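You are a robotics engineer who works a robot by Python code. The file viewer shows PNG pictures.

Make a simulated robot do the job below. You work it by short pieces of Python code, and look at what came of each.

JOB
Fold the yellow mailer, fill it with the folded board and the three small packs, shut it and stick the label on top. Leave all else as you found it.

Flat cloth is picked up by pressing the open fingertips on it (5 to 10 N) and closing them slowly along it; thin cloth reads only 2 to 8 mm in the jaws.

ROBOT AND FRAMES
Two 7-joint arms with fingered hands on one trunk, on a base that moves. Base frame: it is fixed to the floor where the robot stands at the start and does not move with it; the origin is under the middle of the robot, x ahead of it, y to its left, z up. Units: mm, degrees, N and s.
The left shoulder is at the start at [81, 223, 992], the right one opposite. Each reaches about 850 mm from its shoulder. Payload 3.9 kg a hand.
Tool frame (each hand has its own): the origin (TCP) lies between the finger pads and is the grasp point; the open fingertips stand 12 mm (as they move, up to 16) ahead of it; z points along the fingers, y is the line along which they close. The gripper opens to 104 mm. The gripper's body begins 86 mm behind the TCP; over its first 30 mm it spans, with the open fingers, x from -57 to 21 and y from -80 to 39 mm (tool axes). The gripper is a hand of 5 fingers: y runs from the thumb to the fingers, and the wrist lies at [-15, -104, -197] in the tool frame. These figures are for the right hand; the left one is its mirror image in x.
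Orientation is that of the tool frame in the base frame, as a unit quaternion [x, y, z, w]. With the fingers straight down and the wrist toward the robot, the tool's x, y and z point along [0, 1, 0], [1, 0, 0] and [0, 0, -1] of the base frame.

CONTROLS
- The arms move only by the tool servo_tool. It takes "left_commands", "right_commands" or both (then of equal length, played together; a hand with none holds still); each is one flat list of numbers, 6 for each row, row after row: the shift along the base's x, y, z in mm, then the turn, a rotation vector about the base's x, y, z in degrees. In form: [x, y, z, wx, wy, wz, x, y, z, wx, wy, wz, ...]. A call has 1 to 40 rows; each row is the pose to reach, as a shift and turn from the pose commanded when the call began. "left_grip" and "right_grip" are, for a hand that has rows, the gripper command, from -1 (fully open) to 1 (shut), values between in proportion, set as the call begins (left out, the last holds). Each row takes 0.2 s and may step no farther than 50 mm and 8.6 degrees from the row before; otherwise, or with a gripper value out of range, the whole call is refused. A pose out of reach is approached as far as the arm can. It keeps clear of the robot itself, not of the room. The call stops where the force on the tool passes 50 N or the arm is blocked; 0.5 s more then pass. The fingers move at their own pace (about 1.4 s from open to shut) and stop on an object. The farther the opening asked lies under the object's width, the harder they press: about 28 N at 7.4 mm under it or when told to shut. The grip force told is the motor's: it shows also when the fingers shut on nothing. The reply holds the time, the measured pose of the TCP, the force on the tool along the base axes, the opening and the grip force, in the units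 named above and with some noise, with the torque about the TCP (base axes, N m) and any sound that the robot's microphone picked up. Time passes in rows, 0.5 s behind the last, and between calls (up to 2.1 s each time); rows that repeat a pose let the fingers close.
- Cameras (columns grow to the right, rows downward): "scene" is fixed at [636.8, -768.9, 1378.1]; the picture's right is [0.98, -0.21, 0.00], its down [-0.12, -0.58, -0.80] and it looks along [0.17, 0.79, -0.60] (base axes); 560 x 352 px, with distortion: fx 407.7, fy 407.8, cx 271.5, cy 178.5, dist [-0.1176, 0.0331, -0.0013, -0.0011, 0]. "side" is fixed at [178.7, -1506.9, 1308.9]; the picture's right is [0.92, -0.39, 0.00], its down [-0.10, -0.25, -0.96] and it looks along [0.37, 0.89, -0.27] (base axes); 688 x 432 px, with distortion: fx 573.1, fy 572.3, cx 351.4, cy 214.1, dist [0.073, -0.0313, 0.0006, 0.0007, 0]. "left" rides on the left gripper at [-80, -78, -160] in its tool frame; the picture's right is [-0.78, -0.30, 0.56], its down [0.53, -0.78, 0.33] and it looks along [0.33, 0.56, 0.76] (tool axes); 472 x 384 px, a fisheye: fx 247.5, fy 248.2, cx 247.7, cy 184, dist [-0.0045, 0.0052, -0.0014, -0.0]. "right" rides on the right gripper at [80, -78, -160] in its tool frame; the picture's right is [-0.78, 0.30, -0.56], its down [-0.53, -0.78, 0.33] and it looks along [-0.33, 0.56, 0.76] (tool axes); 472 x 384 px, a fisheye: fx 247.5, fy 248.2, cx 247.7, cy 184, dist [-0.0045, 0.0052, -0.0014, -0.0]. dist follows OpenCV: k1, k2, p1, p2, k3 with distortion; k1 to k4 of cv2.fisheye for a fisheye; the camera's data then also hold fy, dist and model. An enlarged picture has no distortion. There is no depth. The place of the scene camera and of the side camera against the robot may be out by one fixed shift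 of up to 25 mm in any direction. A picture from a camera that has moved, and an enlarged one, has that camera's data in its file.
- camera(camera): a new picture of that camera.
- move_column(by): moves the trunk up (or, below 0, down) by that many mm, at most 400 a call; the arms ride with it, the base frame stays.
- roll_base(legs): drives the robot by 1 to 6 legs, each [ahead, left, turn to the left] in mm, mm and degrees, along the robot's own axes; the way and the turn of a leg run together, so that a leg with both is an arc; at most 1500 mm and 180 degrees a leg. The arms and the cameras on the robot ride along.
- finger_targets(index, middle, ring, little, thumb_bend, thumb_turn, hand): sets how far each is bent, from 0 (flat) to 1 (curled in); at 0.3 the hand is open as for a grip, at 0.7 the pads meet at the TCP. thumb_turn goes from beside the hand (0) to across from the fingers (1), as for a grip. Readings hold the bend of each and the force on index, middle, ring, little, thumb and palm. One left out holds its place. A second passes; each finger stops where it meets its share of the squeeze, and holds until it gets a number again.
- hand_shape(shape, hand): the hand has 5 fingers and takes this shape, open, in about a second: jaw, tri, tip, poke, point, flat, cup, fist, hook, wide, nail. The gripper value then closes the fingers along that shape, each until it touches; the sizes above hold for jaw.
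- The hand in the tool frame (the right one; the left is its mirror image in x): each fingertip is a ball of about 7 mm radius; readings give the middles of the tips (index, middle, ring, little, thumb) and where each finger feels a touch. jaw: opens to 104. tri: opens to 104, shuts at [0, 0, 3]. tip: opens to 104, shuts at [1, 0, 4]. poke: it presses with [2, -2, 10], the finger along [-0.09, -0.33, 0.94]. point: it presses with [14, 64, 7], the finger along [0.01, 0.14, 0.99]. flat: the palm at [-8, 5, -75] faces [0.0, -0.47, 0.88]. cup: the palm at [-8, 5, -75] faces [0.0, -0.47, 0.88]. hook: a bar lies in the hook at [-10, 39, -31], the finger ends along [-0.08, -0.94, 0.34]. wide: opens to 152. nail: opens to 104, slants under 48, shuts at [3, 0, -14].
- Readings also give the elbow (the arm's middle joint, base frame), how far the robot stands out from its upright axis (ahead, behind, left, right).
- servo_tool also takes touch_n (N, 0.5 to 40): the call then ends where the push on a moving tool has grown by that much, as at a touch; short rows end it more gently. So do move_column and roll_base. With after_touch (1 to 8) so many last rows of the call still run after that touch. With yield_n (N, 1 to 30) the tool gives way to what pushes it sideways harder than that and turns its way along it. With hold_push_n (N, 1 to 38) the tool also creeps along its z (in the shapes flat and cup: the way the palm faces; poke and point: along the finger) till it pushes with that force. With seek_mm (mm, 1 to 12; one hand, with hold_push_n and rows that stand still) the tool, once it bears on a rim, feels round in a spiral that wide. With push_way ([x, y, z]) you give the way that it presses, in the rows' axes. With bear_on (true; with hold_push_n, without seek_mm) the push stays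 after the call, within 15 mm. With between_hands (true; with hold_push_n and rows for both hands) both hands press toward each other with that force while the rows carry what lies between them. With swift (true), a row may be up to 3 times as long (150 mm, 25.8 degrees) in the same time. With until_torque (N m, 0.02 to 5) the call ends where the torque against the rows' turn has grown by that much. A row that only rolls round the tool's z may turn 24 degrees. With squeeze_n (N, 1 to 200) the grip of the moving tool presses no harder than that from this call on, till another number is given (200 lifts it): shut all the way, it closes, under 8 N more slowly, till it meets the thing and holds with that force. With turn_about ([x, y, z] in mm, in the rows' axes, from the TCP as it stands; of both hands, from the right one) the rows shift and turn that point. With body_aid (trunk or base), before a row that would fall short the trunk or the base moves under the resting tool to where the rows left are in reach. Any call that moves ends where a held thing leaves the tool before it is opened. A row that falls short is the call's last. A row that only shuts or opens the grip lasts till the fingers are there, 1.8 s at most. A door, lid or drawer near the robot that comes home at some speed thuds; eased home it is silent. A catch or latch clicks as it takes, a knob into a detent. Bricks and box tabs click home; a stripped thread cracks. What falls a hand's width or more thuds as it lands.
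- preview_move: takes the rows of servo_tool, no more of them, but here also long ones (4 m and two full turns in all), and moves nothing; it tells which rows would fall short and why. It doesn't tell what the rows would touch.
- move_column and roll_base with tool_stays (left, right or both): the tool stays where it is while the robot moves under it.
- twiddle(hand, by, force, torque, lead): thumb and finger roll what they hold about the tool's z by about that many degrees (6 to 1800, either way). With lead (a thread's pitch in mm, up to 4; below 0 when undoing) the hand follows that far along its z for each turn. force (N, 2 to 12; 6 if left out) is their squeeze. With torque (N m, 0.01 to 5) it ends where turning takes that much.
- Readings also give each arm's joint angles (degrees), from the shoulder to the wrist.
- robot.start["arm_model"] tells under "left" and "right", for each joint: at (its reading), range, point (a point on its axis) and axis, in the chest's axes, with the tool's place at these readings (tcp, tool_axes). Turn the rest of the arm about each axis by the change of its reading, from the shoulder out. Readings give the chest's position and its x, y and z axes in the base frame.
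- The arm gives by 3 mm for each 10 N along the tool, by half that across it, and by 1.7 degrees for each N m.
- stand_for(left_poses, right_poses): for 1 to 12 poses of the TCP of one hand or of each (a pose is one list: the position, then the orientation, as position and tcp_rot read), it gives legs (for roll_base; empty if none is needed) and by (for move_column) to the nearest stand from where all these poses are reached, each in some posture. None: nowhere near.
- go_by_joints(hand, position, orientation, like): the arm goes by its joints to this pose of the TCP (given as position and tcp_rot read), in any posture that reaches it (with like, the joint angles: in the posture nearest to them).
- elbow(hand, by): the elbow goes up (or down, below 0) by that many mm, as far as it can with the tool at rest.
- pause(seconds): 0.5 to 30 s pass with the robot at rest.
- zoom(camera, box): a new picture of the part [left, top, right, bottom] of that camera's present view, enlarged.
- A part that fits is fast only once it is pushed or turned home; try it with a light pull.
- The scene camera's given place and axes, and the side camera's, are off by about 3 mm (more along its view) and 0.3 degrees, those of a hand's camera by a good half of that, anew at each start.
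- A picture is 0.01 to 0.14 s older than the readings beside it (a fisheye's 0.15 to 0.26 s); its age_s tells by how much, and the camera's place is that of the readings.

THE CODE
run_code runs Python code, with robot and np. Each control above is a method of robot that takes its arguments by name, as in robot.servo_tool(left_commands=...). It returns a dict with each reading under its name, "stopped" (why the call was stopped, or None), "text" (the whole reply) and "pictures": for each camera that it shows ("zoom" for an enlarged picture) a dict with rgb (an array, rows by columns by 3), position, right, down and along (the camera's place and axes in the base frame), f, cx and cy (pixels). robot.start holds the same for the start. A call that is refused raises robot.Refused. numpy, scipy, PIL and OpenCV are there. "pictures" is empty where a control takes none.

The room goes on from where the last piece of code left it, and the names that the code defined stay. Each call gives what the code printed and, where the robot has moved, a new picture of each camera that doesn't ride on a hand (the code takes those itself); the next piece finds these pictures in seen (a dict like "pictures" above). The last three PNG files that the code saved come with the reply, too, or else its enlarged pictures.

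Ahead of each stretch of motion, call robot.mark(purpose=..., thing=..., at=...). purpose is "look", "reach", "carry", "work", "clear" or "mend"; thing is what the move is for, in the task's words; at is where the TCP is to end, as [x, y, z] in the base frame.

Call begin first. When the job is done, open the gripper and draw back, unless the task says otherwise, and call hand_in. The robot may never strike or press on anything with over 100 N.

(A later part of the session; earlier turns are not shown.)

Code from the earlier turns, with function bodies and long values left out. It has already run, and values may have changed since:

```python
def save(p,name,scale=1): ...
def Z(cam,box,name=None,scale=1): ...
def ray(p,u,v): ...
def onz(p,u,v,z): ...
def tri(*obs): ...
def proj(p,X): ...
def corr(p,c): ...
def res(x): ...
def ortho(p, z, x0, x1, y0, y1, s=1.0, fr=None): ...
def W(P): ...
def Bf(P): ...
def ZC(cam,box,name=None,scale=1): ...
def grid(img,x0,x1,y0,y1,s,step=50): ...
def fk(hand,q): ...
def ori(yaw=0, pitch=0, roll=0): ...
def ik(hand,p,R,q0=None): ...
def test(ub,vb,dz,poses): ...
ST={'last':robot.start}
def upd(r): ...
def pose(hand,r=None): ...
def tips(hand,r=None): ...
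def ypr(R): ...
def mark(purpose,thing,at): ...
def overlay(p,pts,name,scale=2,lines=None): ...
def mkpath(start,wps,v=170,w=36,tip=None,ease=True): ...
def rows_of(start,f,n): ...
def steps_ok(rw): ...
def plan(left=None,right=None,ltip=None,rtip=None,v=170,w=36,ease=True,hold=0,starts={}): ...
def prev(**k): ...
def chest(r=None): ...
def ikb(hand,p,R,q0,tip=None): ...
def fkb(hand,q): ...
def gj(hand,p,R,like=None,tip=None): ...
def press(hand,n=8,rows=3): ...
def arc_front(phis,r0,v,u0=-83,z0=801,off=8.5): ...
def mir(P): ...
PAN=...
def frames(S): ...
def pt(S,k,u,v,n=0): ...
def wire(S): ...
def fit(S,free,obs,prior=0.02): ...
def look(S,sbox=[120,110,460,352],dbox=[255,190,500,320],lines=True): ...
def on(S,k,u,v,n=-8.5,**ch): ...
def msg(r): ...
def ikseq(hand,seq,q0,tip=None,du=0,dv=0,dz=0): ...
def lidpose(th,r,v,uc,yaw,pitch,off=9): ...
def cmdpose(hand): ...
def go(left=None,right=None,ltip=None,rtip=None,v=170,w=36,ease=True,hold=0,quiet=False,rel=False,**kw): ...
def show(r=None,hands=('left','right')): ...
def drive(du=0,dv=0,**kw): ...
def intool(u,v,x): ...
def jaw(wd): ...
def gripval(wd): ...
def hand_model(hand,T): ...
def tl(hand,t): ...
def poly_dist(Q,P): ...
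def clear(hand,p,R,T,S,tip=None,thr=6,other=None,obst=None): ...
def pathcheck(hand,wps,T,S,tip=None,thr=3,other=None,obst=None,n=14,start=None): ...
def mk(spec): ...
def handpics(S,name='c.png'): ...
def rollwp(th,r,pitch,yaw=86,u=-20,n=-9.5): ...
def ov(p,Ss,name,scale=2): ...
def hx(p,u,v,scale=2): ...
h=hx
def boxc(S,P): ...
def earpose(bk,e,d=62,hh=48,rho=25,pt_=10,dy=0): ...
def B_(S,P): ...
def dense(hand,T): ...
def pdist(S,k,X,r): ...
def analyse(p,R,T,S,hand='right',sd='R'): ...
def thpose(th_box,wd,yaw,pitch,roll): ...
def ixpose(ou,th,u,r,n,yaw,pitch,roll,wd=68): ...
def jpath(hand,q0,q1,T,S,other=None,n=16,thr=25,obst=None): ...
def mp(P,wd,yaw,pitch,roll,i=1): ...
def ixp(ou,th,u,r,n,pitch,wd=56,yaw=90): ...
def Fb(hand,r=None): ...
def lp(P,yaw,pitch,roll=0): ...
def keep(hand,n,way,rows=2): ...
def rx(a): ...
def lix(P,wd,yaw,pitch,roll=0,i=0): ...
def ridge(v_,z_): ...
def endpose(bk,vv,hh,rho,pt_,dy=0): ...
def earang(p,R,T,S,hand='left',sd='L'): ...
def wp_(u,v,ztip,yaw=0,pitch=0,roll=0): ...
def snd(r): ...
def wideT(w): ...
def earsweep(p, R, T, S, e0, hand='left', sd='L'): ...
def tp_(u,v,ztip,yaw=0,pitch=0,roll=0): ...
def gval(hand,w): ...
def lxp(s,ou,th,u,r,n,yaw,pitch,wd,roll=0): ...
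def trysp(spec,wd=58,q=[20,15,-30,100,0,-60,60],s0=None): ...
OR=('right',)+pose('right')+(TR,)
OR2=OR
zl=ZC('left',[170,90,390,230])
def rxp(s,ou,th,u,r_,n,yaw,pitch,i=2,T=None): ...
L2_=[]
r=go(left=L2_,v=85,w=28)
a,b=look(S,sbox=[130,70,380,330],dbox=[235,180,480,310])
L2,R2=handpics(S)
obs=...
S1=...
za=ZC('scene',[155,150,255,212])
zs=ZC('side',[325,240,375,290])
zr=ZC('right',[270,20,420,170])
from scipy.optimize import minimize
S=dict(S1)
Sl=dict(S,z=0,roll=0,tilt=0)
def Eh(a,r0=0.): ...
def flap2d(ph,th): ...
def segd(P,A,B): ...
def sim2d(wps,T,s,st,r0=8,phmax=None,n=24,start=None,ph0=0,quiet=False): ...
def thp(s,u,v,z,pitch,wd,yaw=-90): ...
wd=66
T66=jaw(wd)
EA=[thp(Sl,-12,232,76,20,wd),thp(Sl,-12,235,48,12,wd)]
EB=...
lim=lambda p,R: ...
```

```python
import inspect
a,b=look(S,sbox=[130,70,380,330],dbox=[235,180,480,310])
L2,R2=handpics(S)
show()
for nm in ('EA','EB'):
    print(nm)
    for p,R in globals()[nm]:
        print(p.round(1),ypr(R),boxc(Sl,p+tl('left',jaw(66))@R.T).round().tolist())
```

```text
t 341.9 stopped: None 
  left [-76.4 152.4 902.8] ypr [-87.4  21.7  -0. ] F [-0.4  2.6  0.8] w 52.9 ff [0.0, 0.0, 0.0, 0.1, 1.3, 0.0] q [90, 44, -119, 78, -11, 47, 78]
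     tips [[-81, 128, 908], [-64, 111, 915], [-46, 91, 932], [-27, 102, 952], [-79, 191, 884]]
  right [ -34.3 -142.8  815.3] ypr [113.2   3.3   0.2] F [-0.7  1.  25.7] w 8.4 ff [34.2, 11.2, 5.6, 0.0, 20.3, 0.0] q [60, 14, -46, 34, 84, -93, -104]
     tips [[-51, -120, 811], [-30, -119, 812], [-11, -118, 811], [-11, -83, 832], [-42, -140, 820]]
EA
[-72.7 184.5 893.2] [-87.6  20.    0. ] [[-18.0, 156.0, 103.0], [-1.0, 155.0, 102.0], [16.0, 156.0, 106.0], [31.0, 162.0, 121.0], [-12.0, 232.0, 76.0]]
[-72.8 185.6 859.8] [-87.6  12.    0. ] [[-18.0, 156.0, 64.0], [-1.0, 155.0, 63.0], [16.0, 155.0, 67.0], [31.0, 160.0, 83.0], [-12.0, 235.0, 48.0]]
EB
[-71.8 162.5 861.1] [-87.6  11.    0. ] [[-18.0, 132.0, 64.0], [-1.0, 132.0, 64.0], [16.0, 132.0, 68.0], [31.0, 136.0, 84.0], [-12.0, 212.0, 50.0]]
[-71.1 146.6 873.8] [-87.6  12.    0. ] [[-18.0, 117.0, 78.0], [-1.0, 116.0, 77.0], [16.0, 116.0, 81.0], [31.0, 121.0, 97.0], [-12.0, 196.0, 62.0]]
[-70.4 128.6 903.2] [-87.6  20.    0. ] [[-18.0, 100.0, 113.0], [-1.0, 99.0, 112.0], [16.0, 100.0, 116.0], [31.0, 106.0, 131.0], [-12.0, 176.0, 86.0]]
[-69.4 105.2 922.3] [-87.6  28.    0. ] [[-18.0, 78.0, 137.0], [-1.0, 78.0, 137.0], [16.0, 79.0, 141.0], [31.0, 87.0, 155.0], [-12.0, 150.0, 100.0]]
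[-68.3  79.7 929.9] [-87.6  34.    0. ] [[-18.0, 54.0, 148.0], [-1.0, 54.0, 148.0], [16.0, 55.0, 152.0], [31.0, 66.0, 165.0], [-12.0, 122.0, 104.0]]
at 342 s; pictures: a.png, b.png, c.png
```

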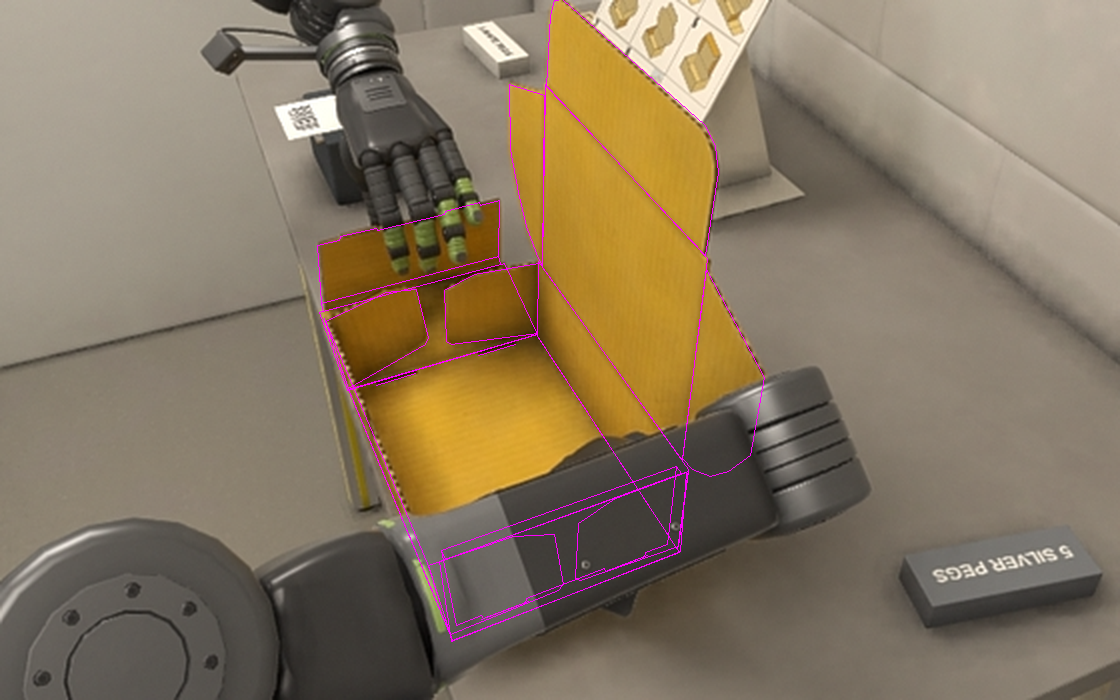

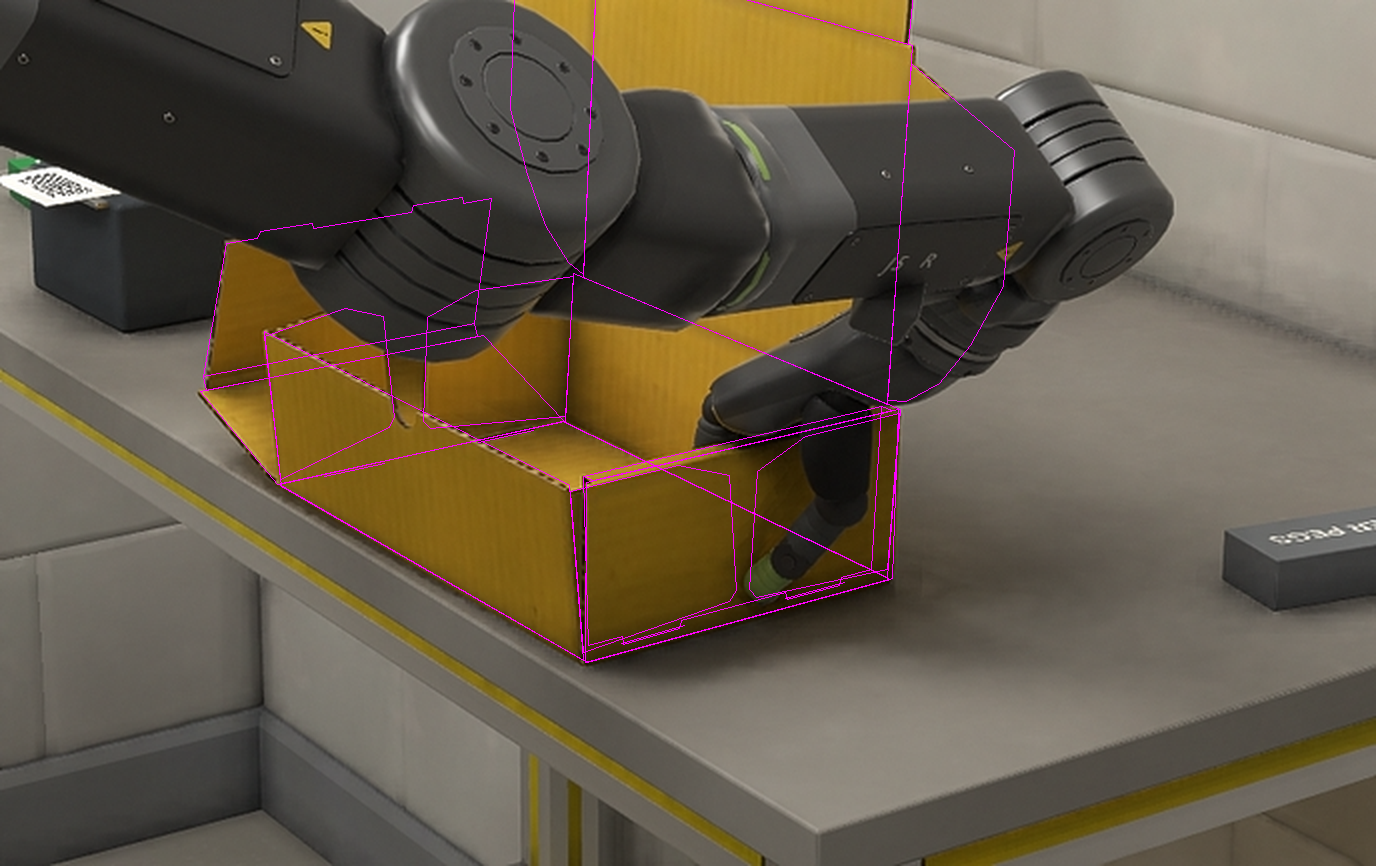

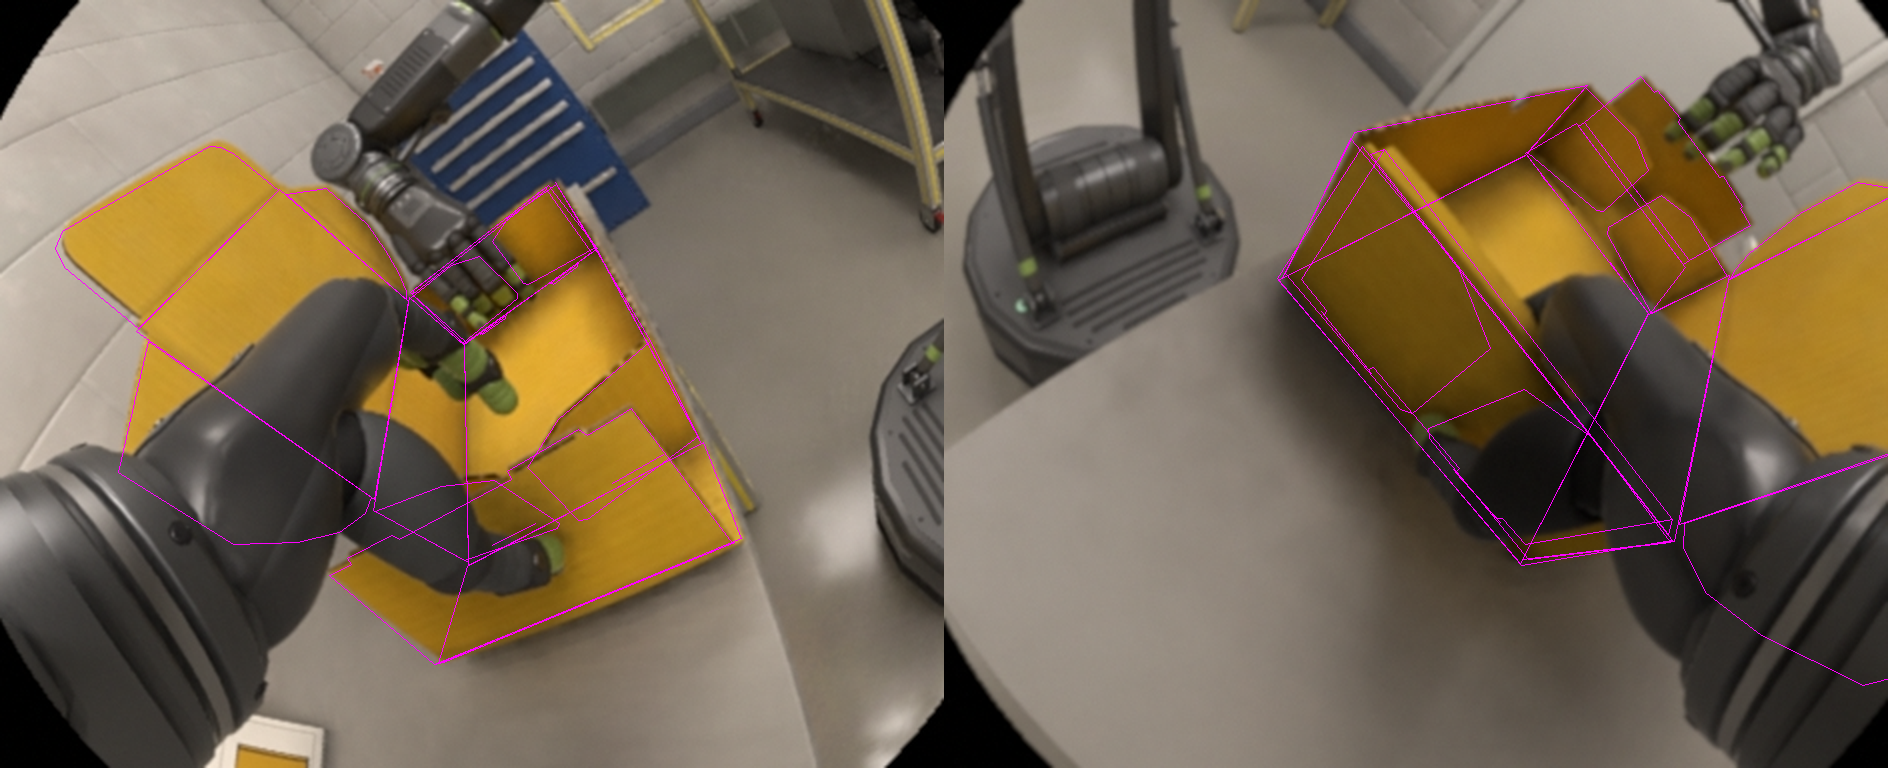

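```python
mark('mend','left ears and side wall of the mailer',EA[-1][0])
r=go(left=EA,left_grip=gval('left',66),v=110)
print(boxc(Sl,tips('left')).round())
a,b=look(S,sbox=[130,70,380,330],dbox=[235,180,480,310])
L2,R2=handpics(S)
```

```text
t 344.0 stopped: None 
  left [-71.3 184.7 859.2] ypr [-87.8  11.9   0. ] F [0.4 0.7 0. ] w 67.1 ff [0.1, 0.0, 0.2, 0.1, 1.1, 0.1] q [90, 42, -124, 74, -18, 46, 80]
     tips [[-76, 145, 863], [-59, 145, 863], [-42, 146, 868], [-28, 147, 881], [-72, 224, 847]]
[[-17. 155.  62.]
 [ -0. 155.  62.]
 [ 17. 154.  67.]
 [ 31. 155.  80.]
 [-10. 233.  46.]]
at 344 s; pictures: scene, side, a.png, b.png, c.png
```

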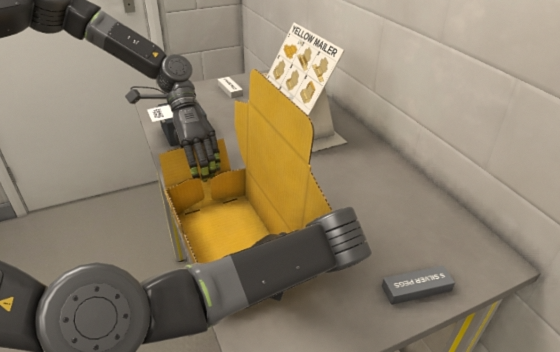

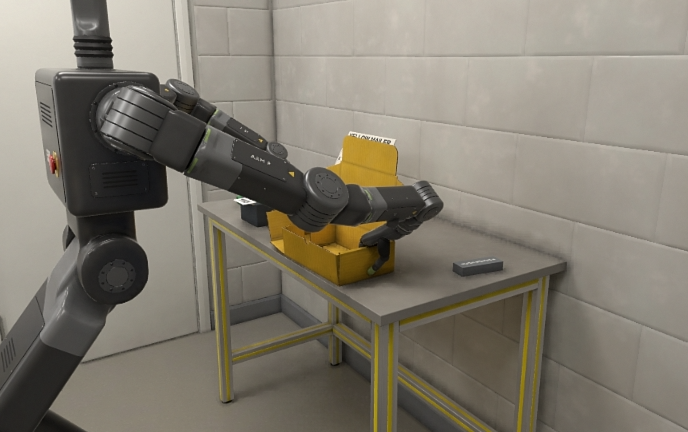

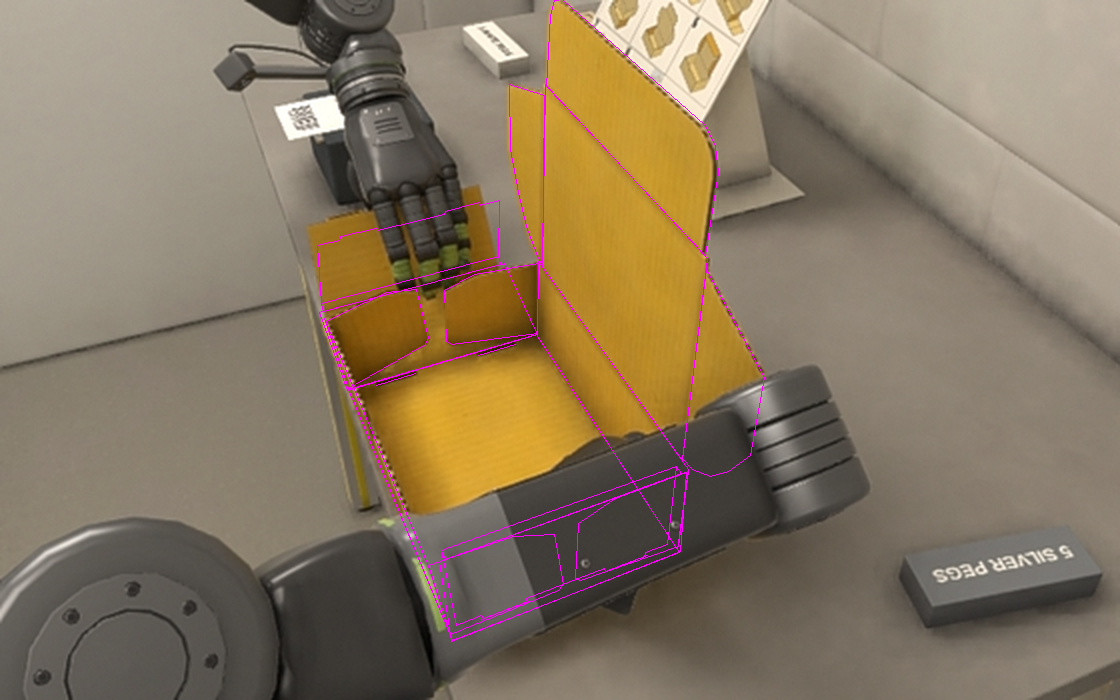

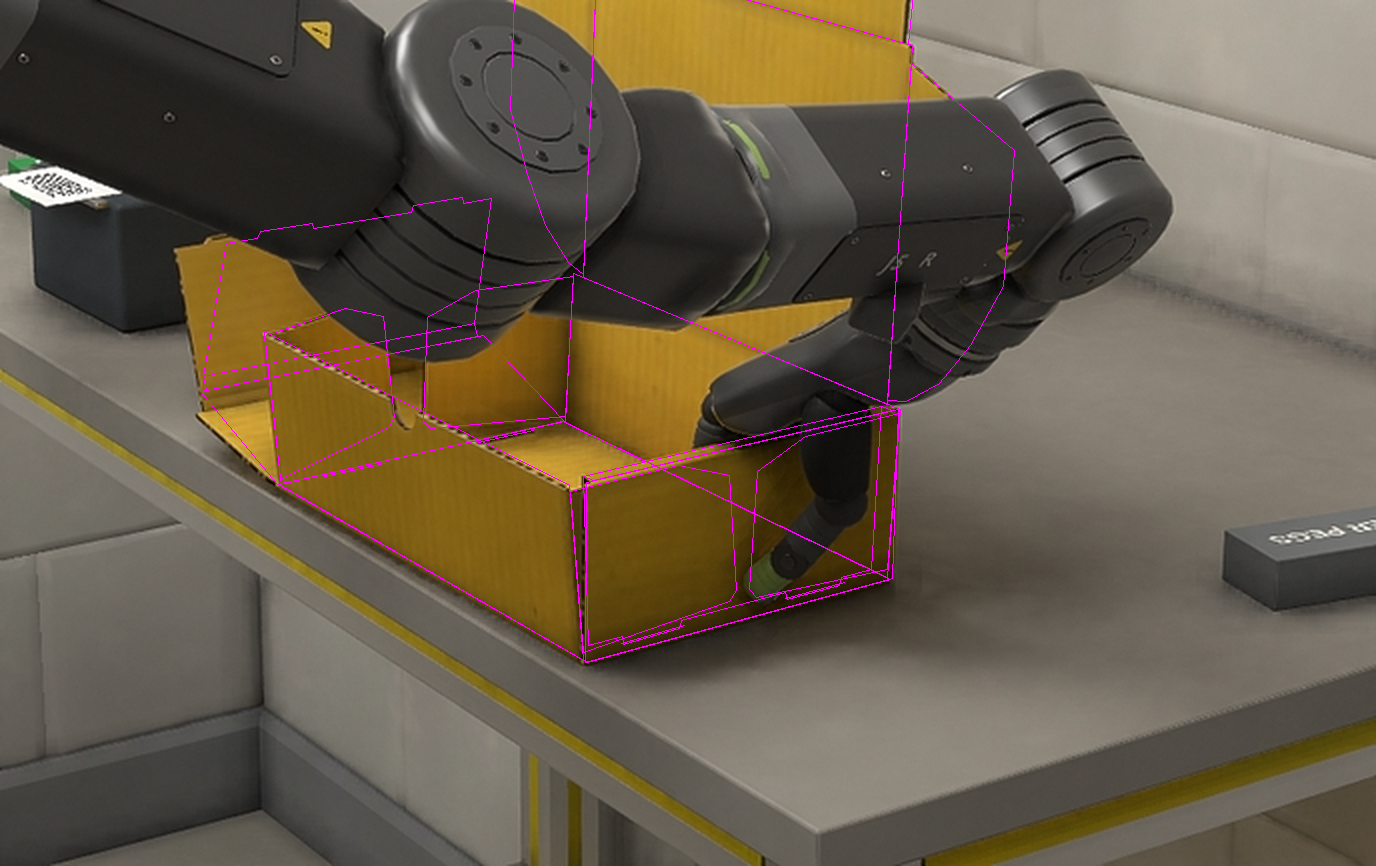

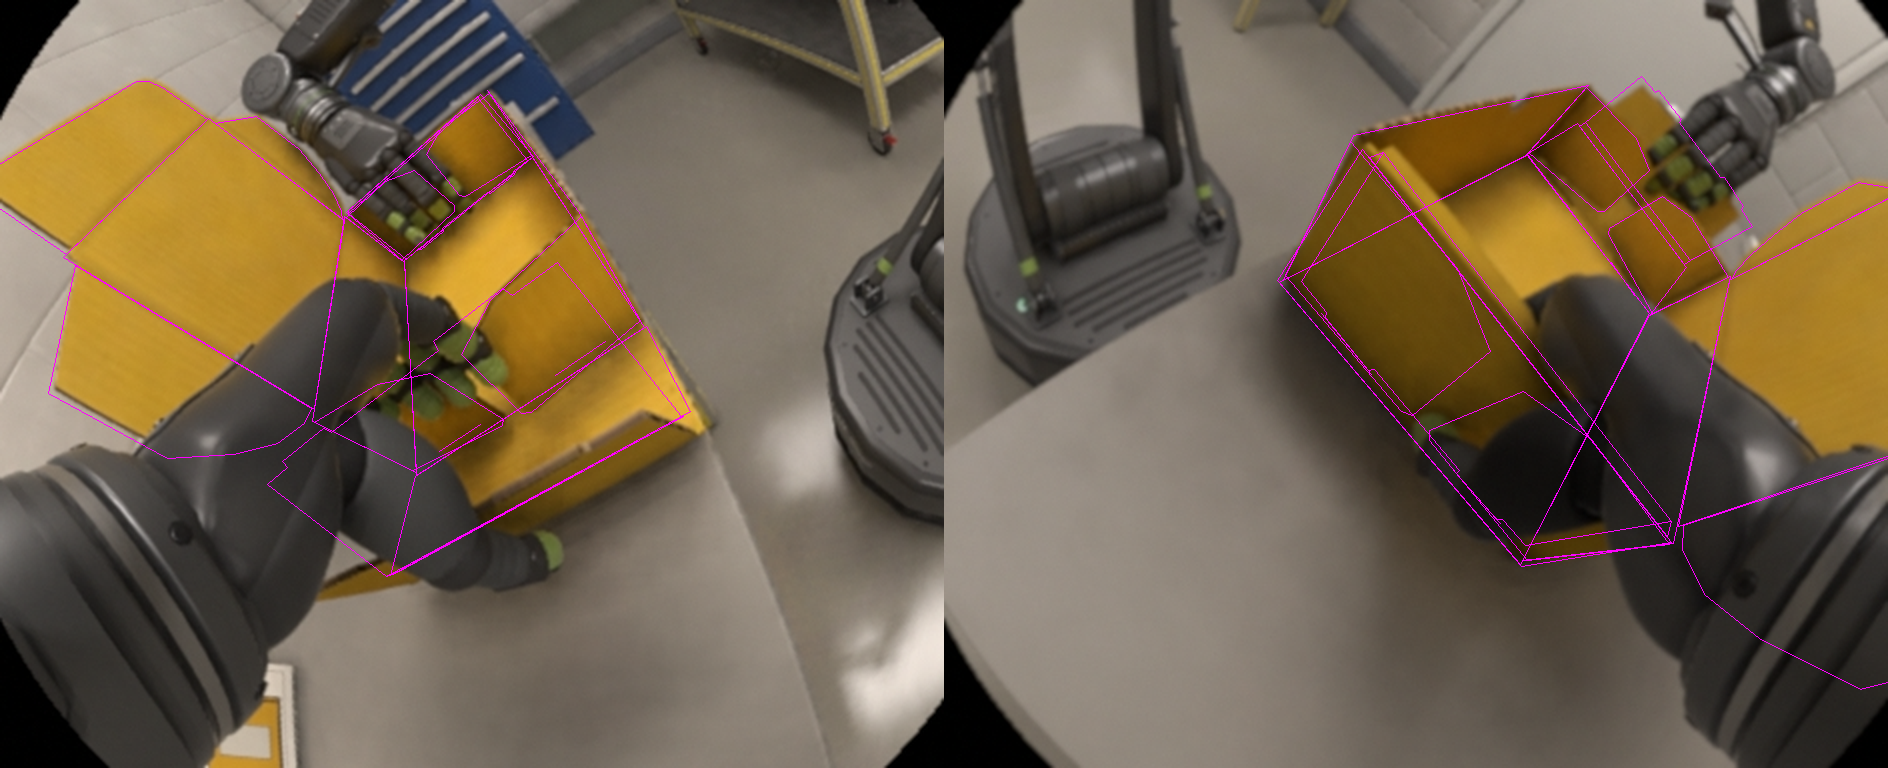

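```python
mark('work','left side wall of the mailer',EB[-1][0])
r=go(left=EB,v=70,w=25)
print(boxc(Sl,tips('left')).round())
a,b=look(dict(S,outL=90,rollL=39,efL=90,ebL=90),sbox=[130,70,380,330],dbox=[235,180,480,310])
L2,R2=handpics(dict(S,outL=90,rollL=39,efL=90,ebL=90))
```

```text
t 346.7 stopped: None 
  left [-70.  81. 929.] ypr [-87.6  34.    0. ] F [-0.7  1.1  1.8] w 66.3 ff [0.1, 0.1, 0.0, 0.0, 1.3, 0.0] q [82, 40, -108, 77, -5, 46, 74]
     tips [[-74, 46, 947], [-58, 46, 948], [-41, 48, 952], [-26, 55, 963], [-71, 112, 905]]
[[-19.  56. 146.]
 [ -3.  55. 147.]
 [ 14.  57. 151.]
 [ 29.  63. 162.]
 [-14. 121. 104.]]
at 347 s; pictures: scene, side, a.png, b.png, c.png
```

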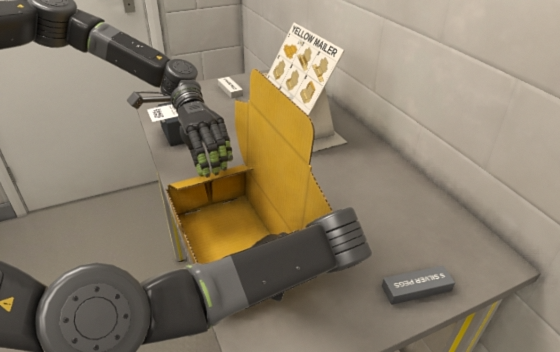

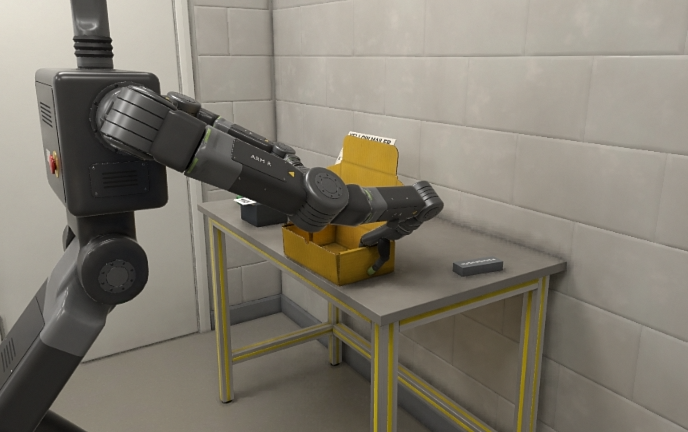

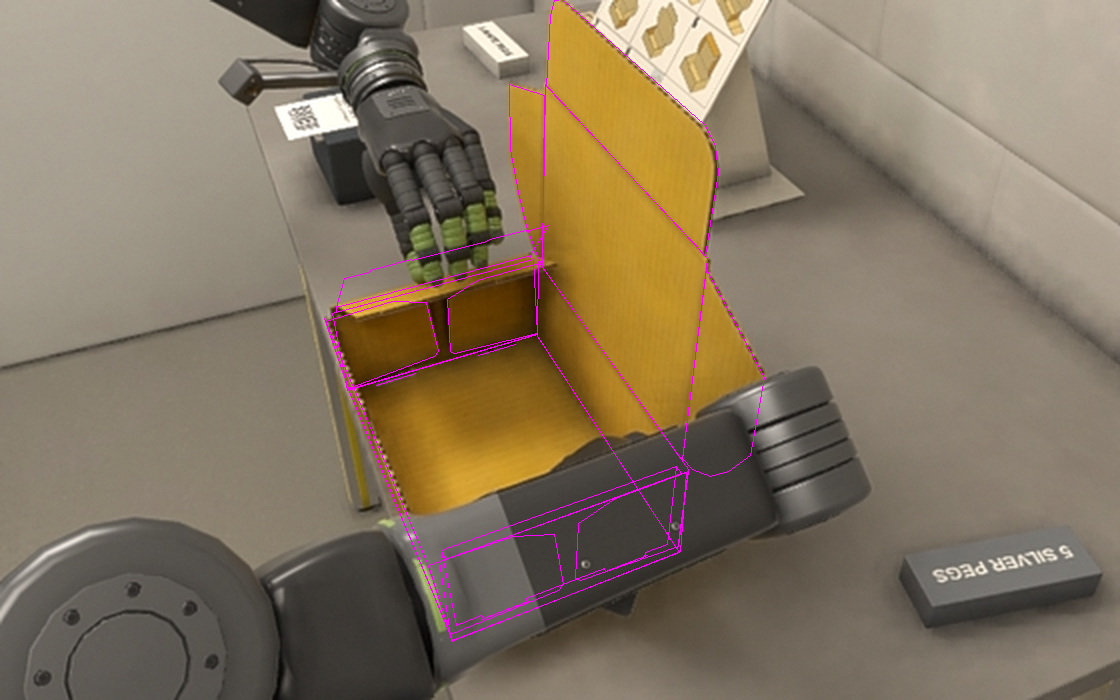

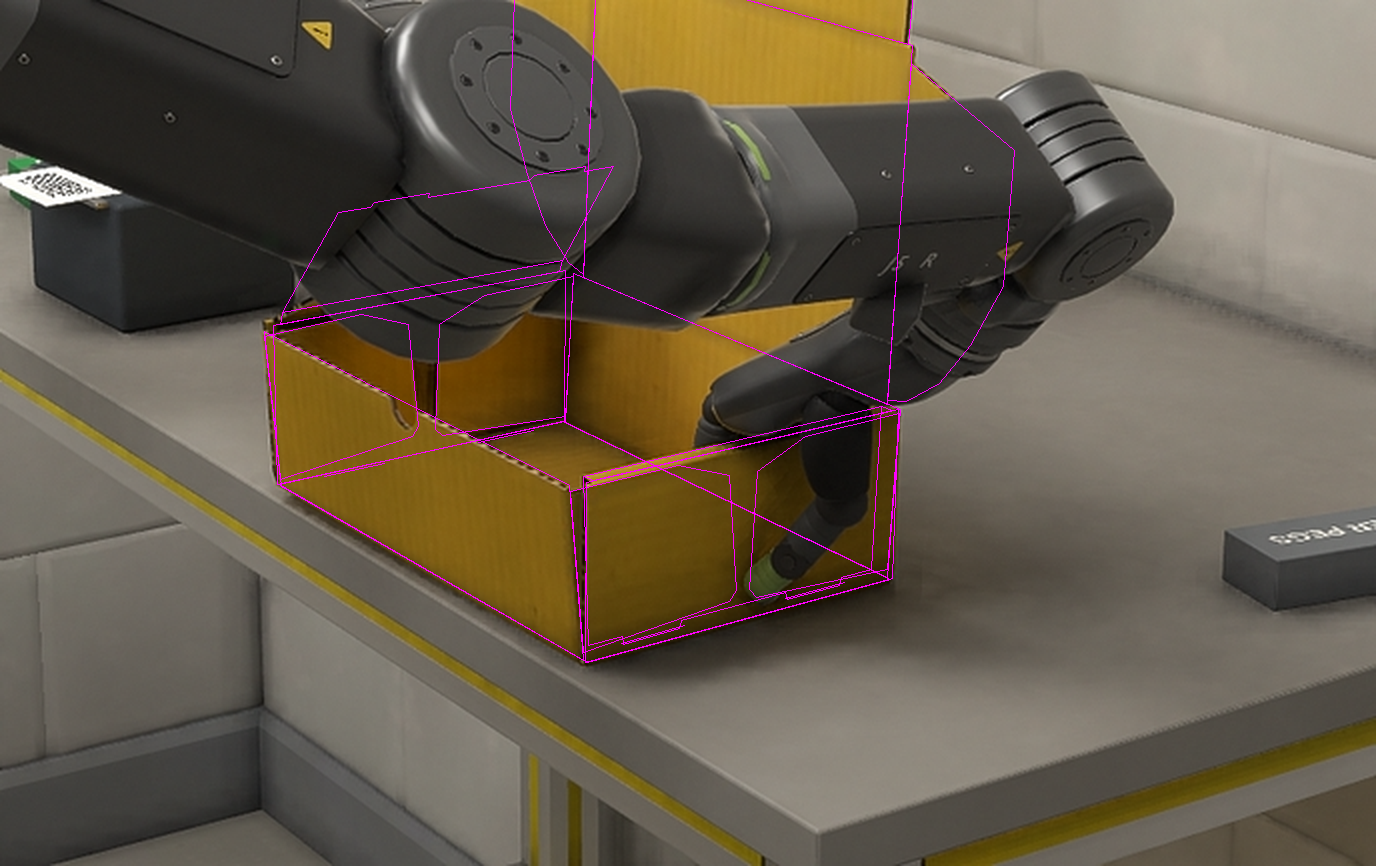

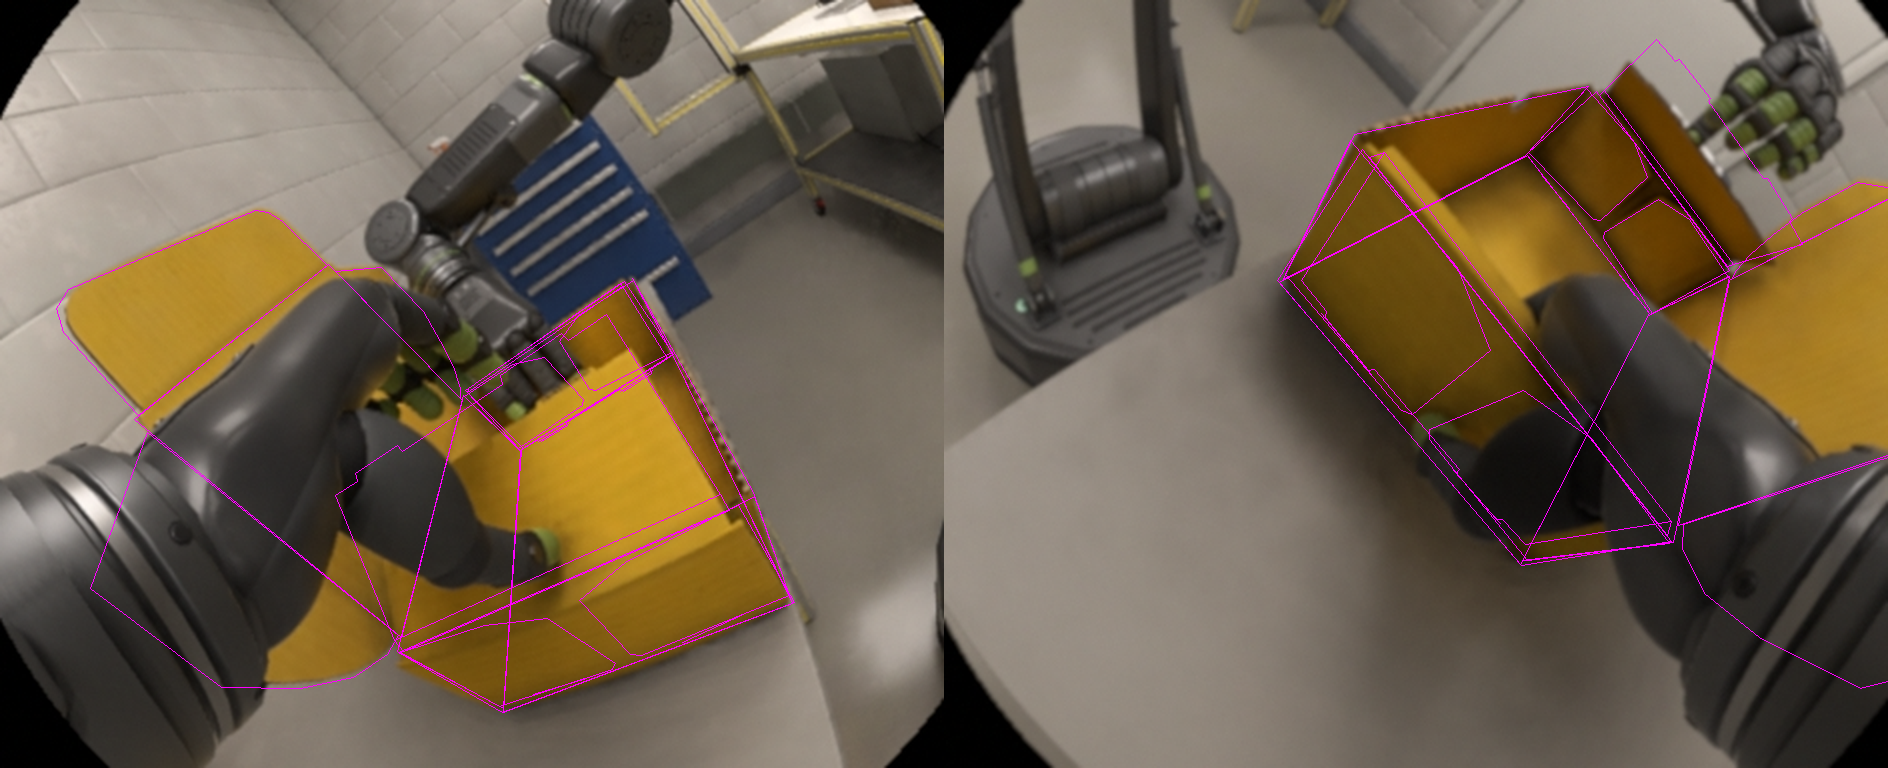

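```python
print({k:(v[0],v[1]) for k,v in PAN.items()} if False else list(PAN))
print(PAN['inL'][2], PAN['outL'][2])
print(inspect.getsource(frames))
obs=[(h(R2,1630-944,63),'inL',(PAN['inL'][2][:,0].min(),289.5)),(h(R2,1775-944,262),'inL',(PAN['inL'][2][:,0].max(),289.5)),
(h(L2,629,349),'inL',(PAN['inL'][2][:,0].min(),289.5)),(h(L2,746,518),'outL',(PAN['outL'][2][:,0].min(),207)),(h(L2,400,662),'outL',(PAN['outL'][2][:,0].max(),207)),
(h(a,331,308),'outL',(PAN['outL'][2][:,0].min(),207)),(h(a,556,263),'inL',(PAN['inL'][2][:,0].max(),289.5))]
S1=fit(dict(S,outL=82,rollL=60,efL=86,ebL=88),['outL','rollL'],obs)
zl=ZC('left',[170,140,420,384]); overlay(zl,None,'a.png',2,wire(S1))
zr=ZC('right',[270,10,450,180]); overlay(zr,None,'b.png',2,wire(S1))
zs=ZC('scene',[150,140,280,240]); overlay(zs,None,'c.png',2,wire(S1))
```

```text
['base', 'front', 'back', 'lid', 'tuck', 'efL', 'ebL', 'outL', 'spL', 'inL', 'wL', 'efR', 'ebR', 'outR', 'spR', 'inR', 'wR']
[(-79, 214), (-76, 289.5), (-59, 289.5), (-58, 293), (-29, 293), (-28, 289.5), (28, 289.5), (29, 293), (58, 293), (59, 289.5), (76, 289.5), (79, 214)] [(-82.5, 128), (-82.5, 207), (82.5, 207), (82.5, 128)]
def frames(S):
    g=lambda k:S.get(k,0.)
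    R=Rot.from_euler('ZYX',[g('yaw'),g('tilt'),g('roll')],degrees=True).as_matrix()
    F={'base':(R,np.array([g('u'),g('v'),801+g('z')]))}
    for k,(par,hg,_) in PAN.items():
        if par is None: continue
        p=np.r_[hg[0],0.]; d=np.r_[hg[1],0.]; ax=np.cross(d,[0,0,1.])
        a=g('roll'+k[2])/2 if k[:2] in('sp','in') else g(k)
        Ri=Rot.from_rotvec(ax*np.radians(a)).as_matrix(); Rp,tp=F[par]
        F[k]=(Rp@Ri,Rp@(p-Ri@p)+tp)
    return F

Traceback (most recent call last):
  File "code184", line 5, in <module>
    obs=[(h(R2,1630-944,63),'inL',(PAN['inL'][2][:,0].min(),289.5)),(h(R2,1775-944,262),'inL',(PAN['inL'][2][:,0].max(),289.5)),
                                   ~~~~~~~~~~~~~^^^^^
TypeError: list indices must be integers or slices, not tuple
at 347 s; pictures: none, as the robot has not moved
```

```python
obs=[(h(R2,1630-944,63),'inL',(-76,289.5)),(h(R2,1775-944,262),'inL',(76,289.5)),
(h(L2,629,349),'inL',(-76,289.5)),(h(L2,746,518),'outL',(-82.5,207)),(h(L2,400,662),'outL',(82.5,207)),
(h(a,331,308),'outL',(-82.5,207)),(h(a,556,263),'inL',(76,289.5))]
S1=fit(dict(S,outL=82,rollL=60,efL=86,ebL=88),['outL','rollL'],obs)
zl=ZC('left',[170,140,420,384]); overlay(zl,None,'a.png',2,wire(S1))
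zr=ZC('right',[270,10,450,180]); overlay(zr,None,'b.png',2,wire(S1))
zs=ZC('scene',[150,140,280,240]); overlay(zs,None,'c.png',2,wire(S1))
for r_ in (0,30,50,75.5): print(r_,boxc(Sl,pt(S1,'inL',0,214+r_,0)).round())
```

```text
rms 1.38 {'u': -52.6, 'v': -9.1, 'yaw': 2.4, 'front': 84.5, 'back': 86.9, 'lid': 0.5, 'z': 3.8, 'tuck': -2, 'wR': 1.6, 'ebR': 90, 'efR': 87.2, 'outR': 90, 'rollR': 180, 'ebL': 88, 'tilt': -0.0, 'roll': 0.9, 'efL': 86, 'outL': 85.3, 'rollL': 65.1}
0 [ -0. 130.  91.]
30 [  0. 104. 105.]
50 [  0.  86. 115.]
75.5 [ -0.  64. 127.]
at 347 s; pictures: a.png, b.png, c.png
```

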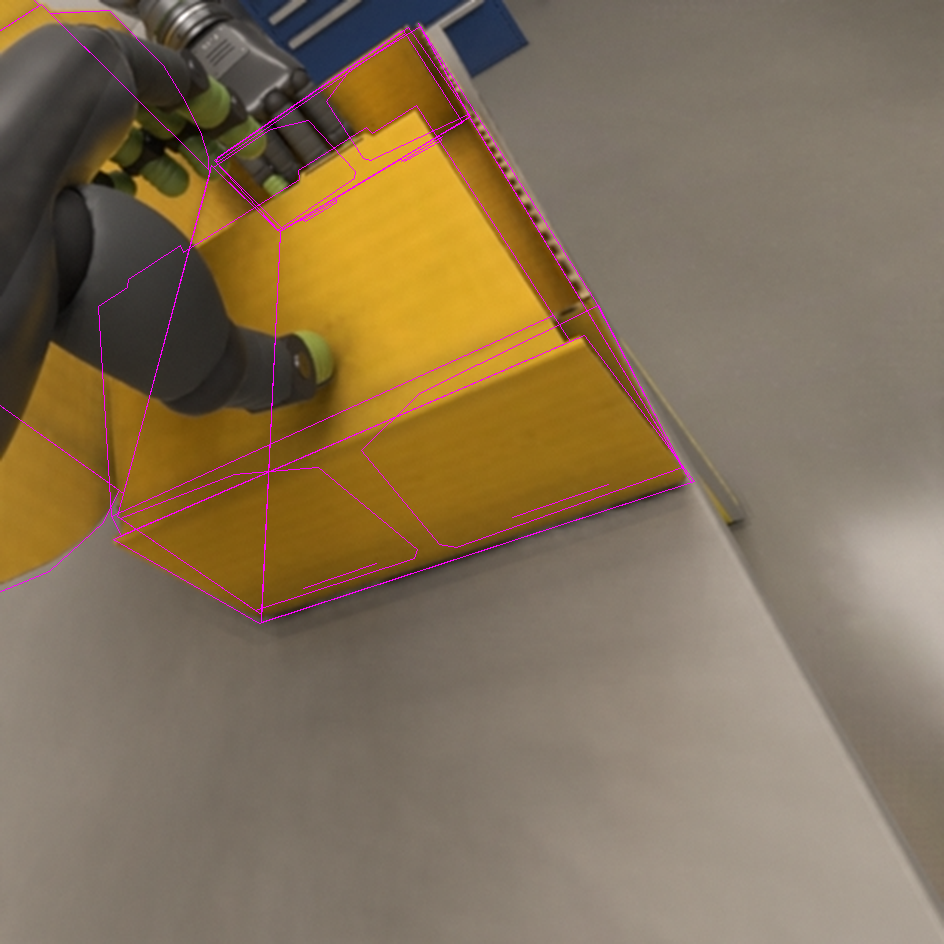

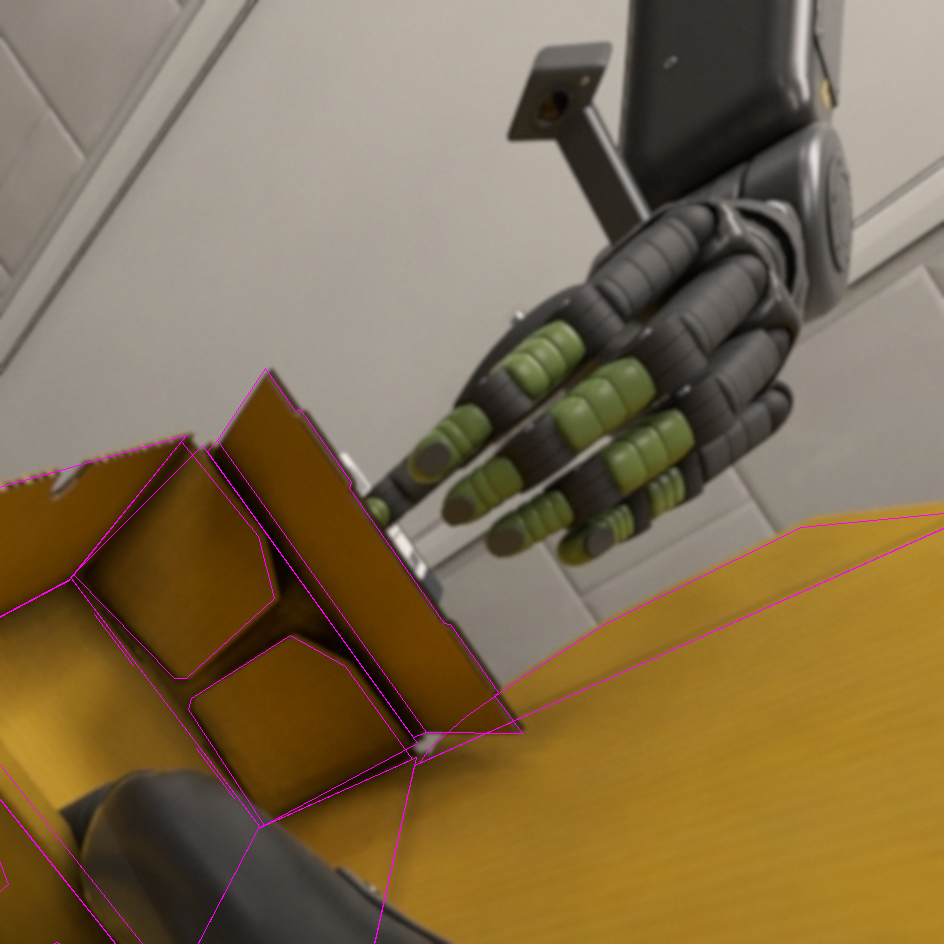

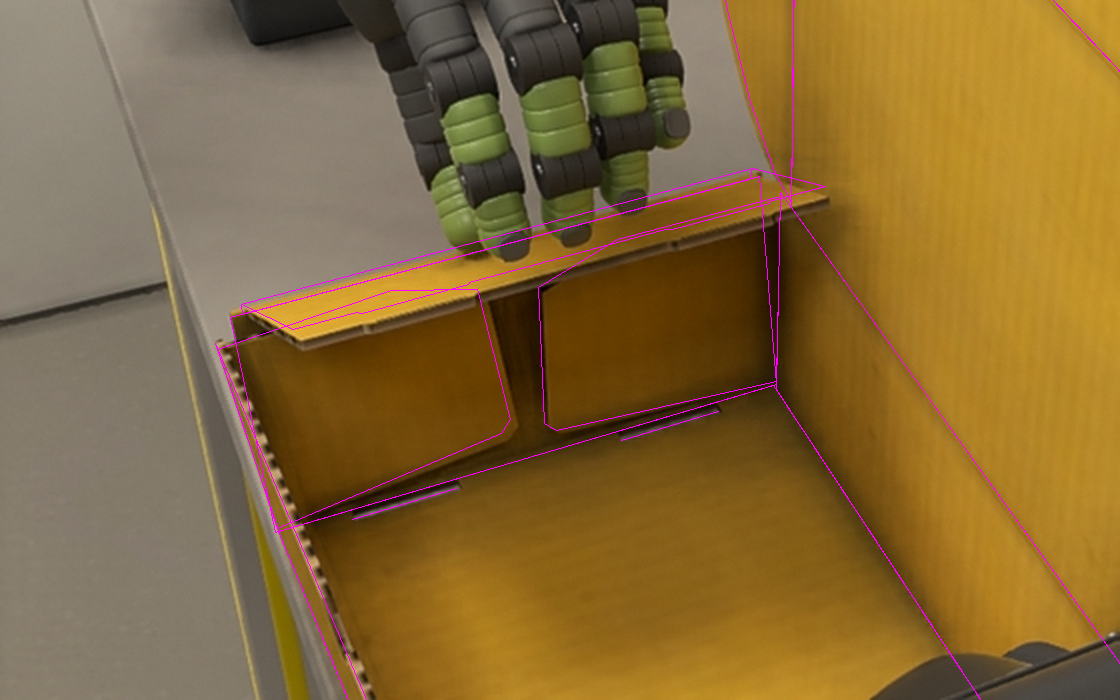

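```python
print(OR2[1].round(), OR[1].round())
pR,RR=pose('right'); OR=OR2=('right',pR,RR,np.array(ST['last']['right_fingertips']))
q0=list(ST['last']['left_joint angles'])
Sm=dict(S,z=2,roll=0.5,efL=90,ebL=90); Sl=dict(S,z=0,roll=0,tilt=0,efL=90,ebL=90)
H1=trysp([(88,68,-14,43,-8.5,-90,25)],wd=34,q=q0,s0=Sm)
H2=trysp([(90,74,-10,49,-9,-90,20),(90,90,-6,51,-9,-90,16),(90,110,-4,55,-9,-90,8),(90,130,-4,60,-9,-90,1)],wd=58,q=q0,s0=Sl)
R_=ori(-90+S['yaw'],0); p_=B_(Sl,(2,124.5,35)); print(p_,boxc(Sl,p_+tl('left',jaw(8))@R_.T).round(),ikb('left',p_,R_,q0)[:3])
for w_ in (58,44,34,24,16,8):
    print(w_,np.round(jaw(w_)).tolist())
```

```text
[ -34. -146.  815.] [ -34. -146.  815.]
(88, 68) [-65. 104. 907.] ix [-14.  91. 110.] th [ -8. 136.  90.] [ 69.  41. -85.  75. -39.  51.  96.] e0 mg61 [-310.  435. 1114.] outL/thumb2 3, spL/thumb2 1, inL/middle2 -1
(90, 74) [-61. 105. 899.] ix [-10.  79. 107.] th [ -4. 148.  83.] [ 72.  40. -87.  75. -44.  51. 101.] e0 mg59 [-302.  428. 1120.] inL/middle2 -1
(90, 90) [-57.  98. 887.] ix [-6. 72. 93.] th [ -0. 142.  74.] [ 67.  37. -79.  73. -57.  54. 108.] e0 mg59 [-300.  415. 1100.] inL/middle2 -1
(90, 110) [-55.  95. 872.] ix [-4. 68. 73.] th [  2. 140.  63.] [ 69.  34. -82.  73. -66.  55. 116.] e0 mg56 [-288.  400. 1105.] outL/thumb2 2, inL/middle2 -0
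(90, 130) [-55.  97. 854.] ix [-4. 70. 50.] th [  2. 143.  50.] [ 70.  31. -83.  72. -74.  57. 121.] e0 mg50 [-281.  387. 1105.] inL/middle2 -0
[-55.8 115.4 836. ] [[ -4. 114.  31.]
 [ 13. 114.  31.]
 [ 29. 113.  35.]
 [ 44. 111.  48.]
 [  2. 136.  32.]] (array([  77.9,   32.1, -100.6,   70.8,  -59.5,   48.6,  114.4]), np.float64(0.011837790313214363), np.float64(46.3901676047103))
58 [[6.0, 36.0, 3.0], [-11.0, 36.0, 4.0], [-28.0, 37.0, 0.0], [-43.0, 36.0, -16.0], [0.0, -37.0, 2.0]]
44 [[6.0, 29.0, 4.0], [-11.0, 29.0, 4.0], [-27.0, 30.0, 0.0], [-42.0, 30.0, -15.0], [0.0, -30.0, 3.0]]
34 [[6.0, 24.0, 4.0], [-11.0, 24.0, 4.0], [-27.0, 25.0, 0.0], [-42.0, 25.0, -14.0], [0.0, -25.0, 3.0]]
24 [[6.0, 19.0, 4.0], [-11.0, 19.0, 4.0], [-27.0, 20.0, 0.0], [-42.0, 21.0, -14.0], [0.0, -20.0, 3.0]]
16 [[6.0, 15.0, 4.0], [-11.0, 15.0, 4.0], [-27.0, 16.0, 0.0], [-42.0, 17.0, -13.0], [0.0, -16.0, 3.0]]
8 [[6.0, 11.0, 4.0], [-11.0, 11.0, 4.0], [-27.0, 12.0, 0.0], [-42.0, 14.0, -13.0], [0.0, -12.0, 3.0]]
at 347 s; pictures: none, as the robot has not moved
```

```python
mid=thp(Sl,-12,120,103,29,34)
mark('work','left inner wall of the mailer',H2[-1][0])
r=go(left=[mid]+H1,left_grip=gval('left',34),v=60,w=20)
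print(boxc(Sl,tips('left')).round())
ff=r['left_finger forces']
zs=ZC('scene',[150,140,280,240]); overlay(zs,None,'c.png',2,wire(dict(Sm,outL=88,rollL=68)))
zr=ZC('right',[270,10,450,180]); overlay(zr,None,'b.png',2,wire(dict(Sm,outL=88,rollL=68)))
```

```text
t 348.0 stopped: None 
  left [-64.7 103.2 907.8] ypr [-87.6  25.   -0.2] F [-0.   0.8  1.4] w 29.3 ff [0.0, 0.2, 0.0, 0.0, 1.4, 0.0] q [86, 40, -114, 76, -10, 45, 79]
     tips [[-70, 85, 913], [-52, 83, 914], [-36, 82, 919], [-21, 86, 930], [-67, 116, 901]]
[[-14.  95. 112.]
 [  4.  92. 113.]
 [ 20.  90. 118.]
 [ 35.  94. 129.]
 [ -9. 125. 100.]]
at 348 s; pictures: scene, side, c.png, b.png
```

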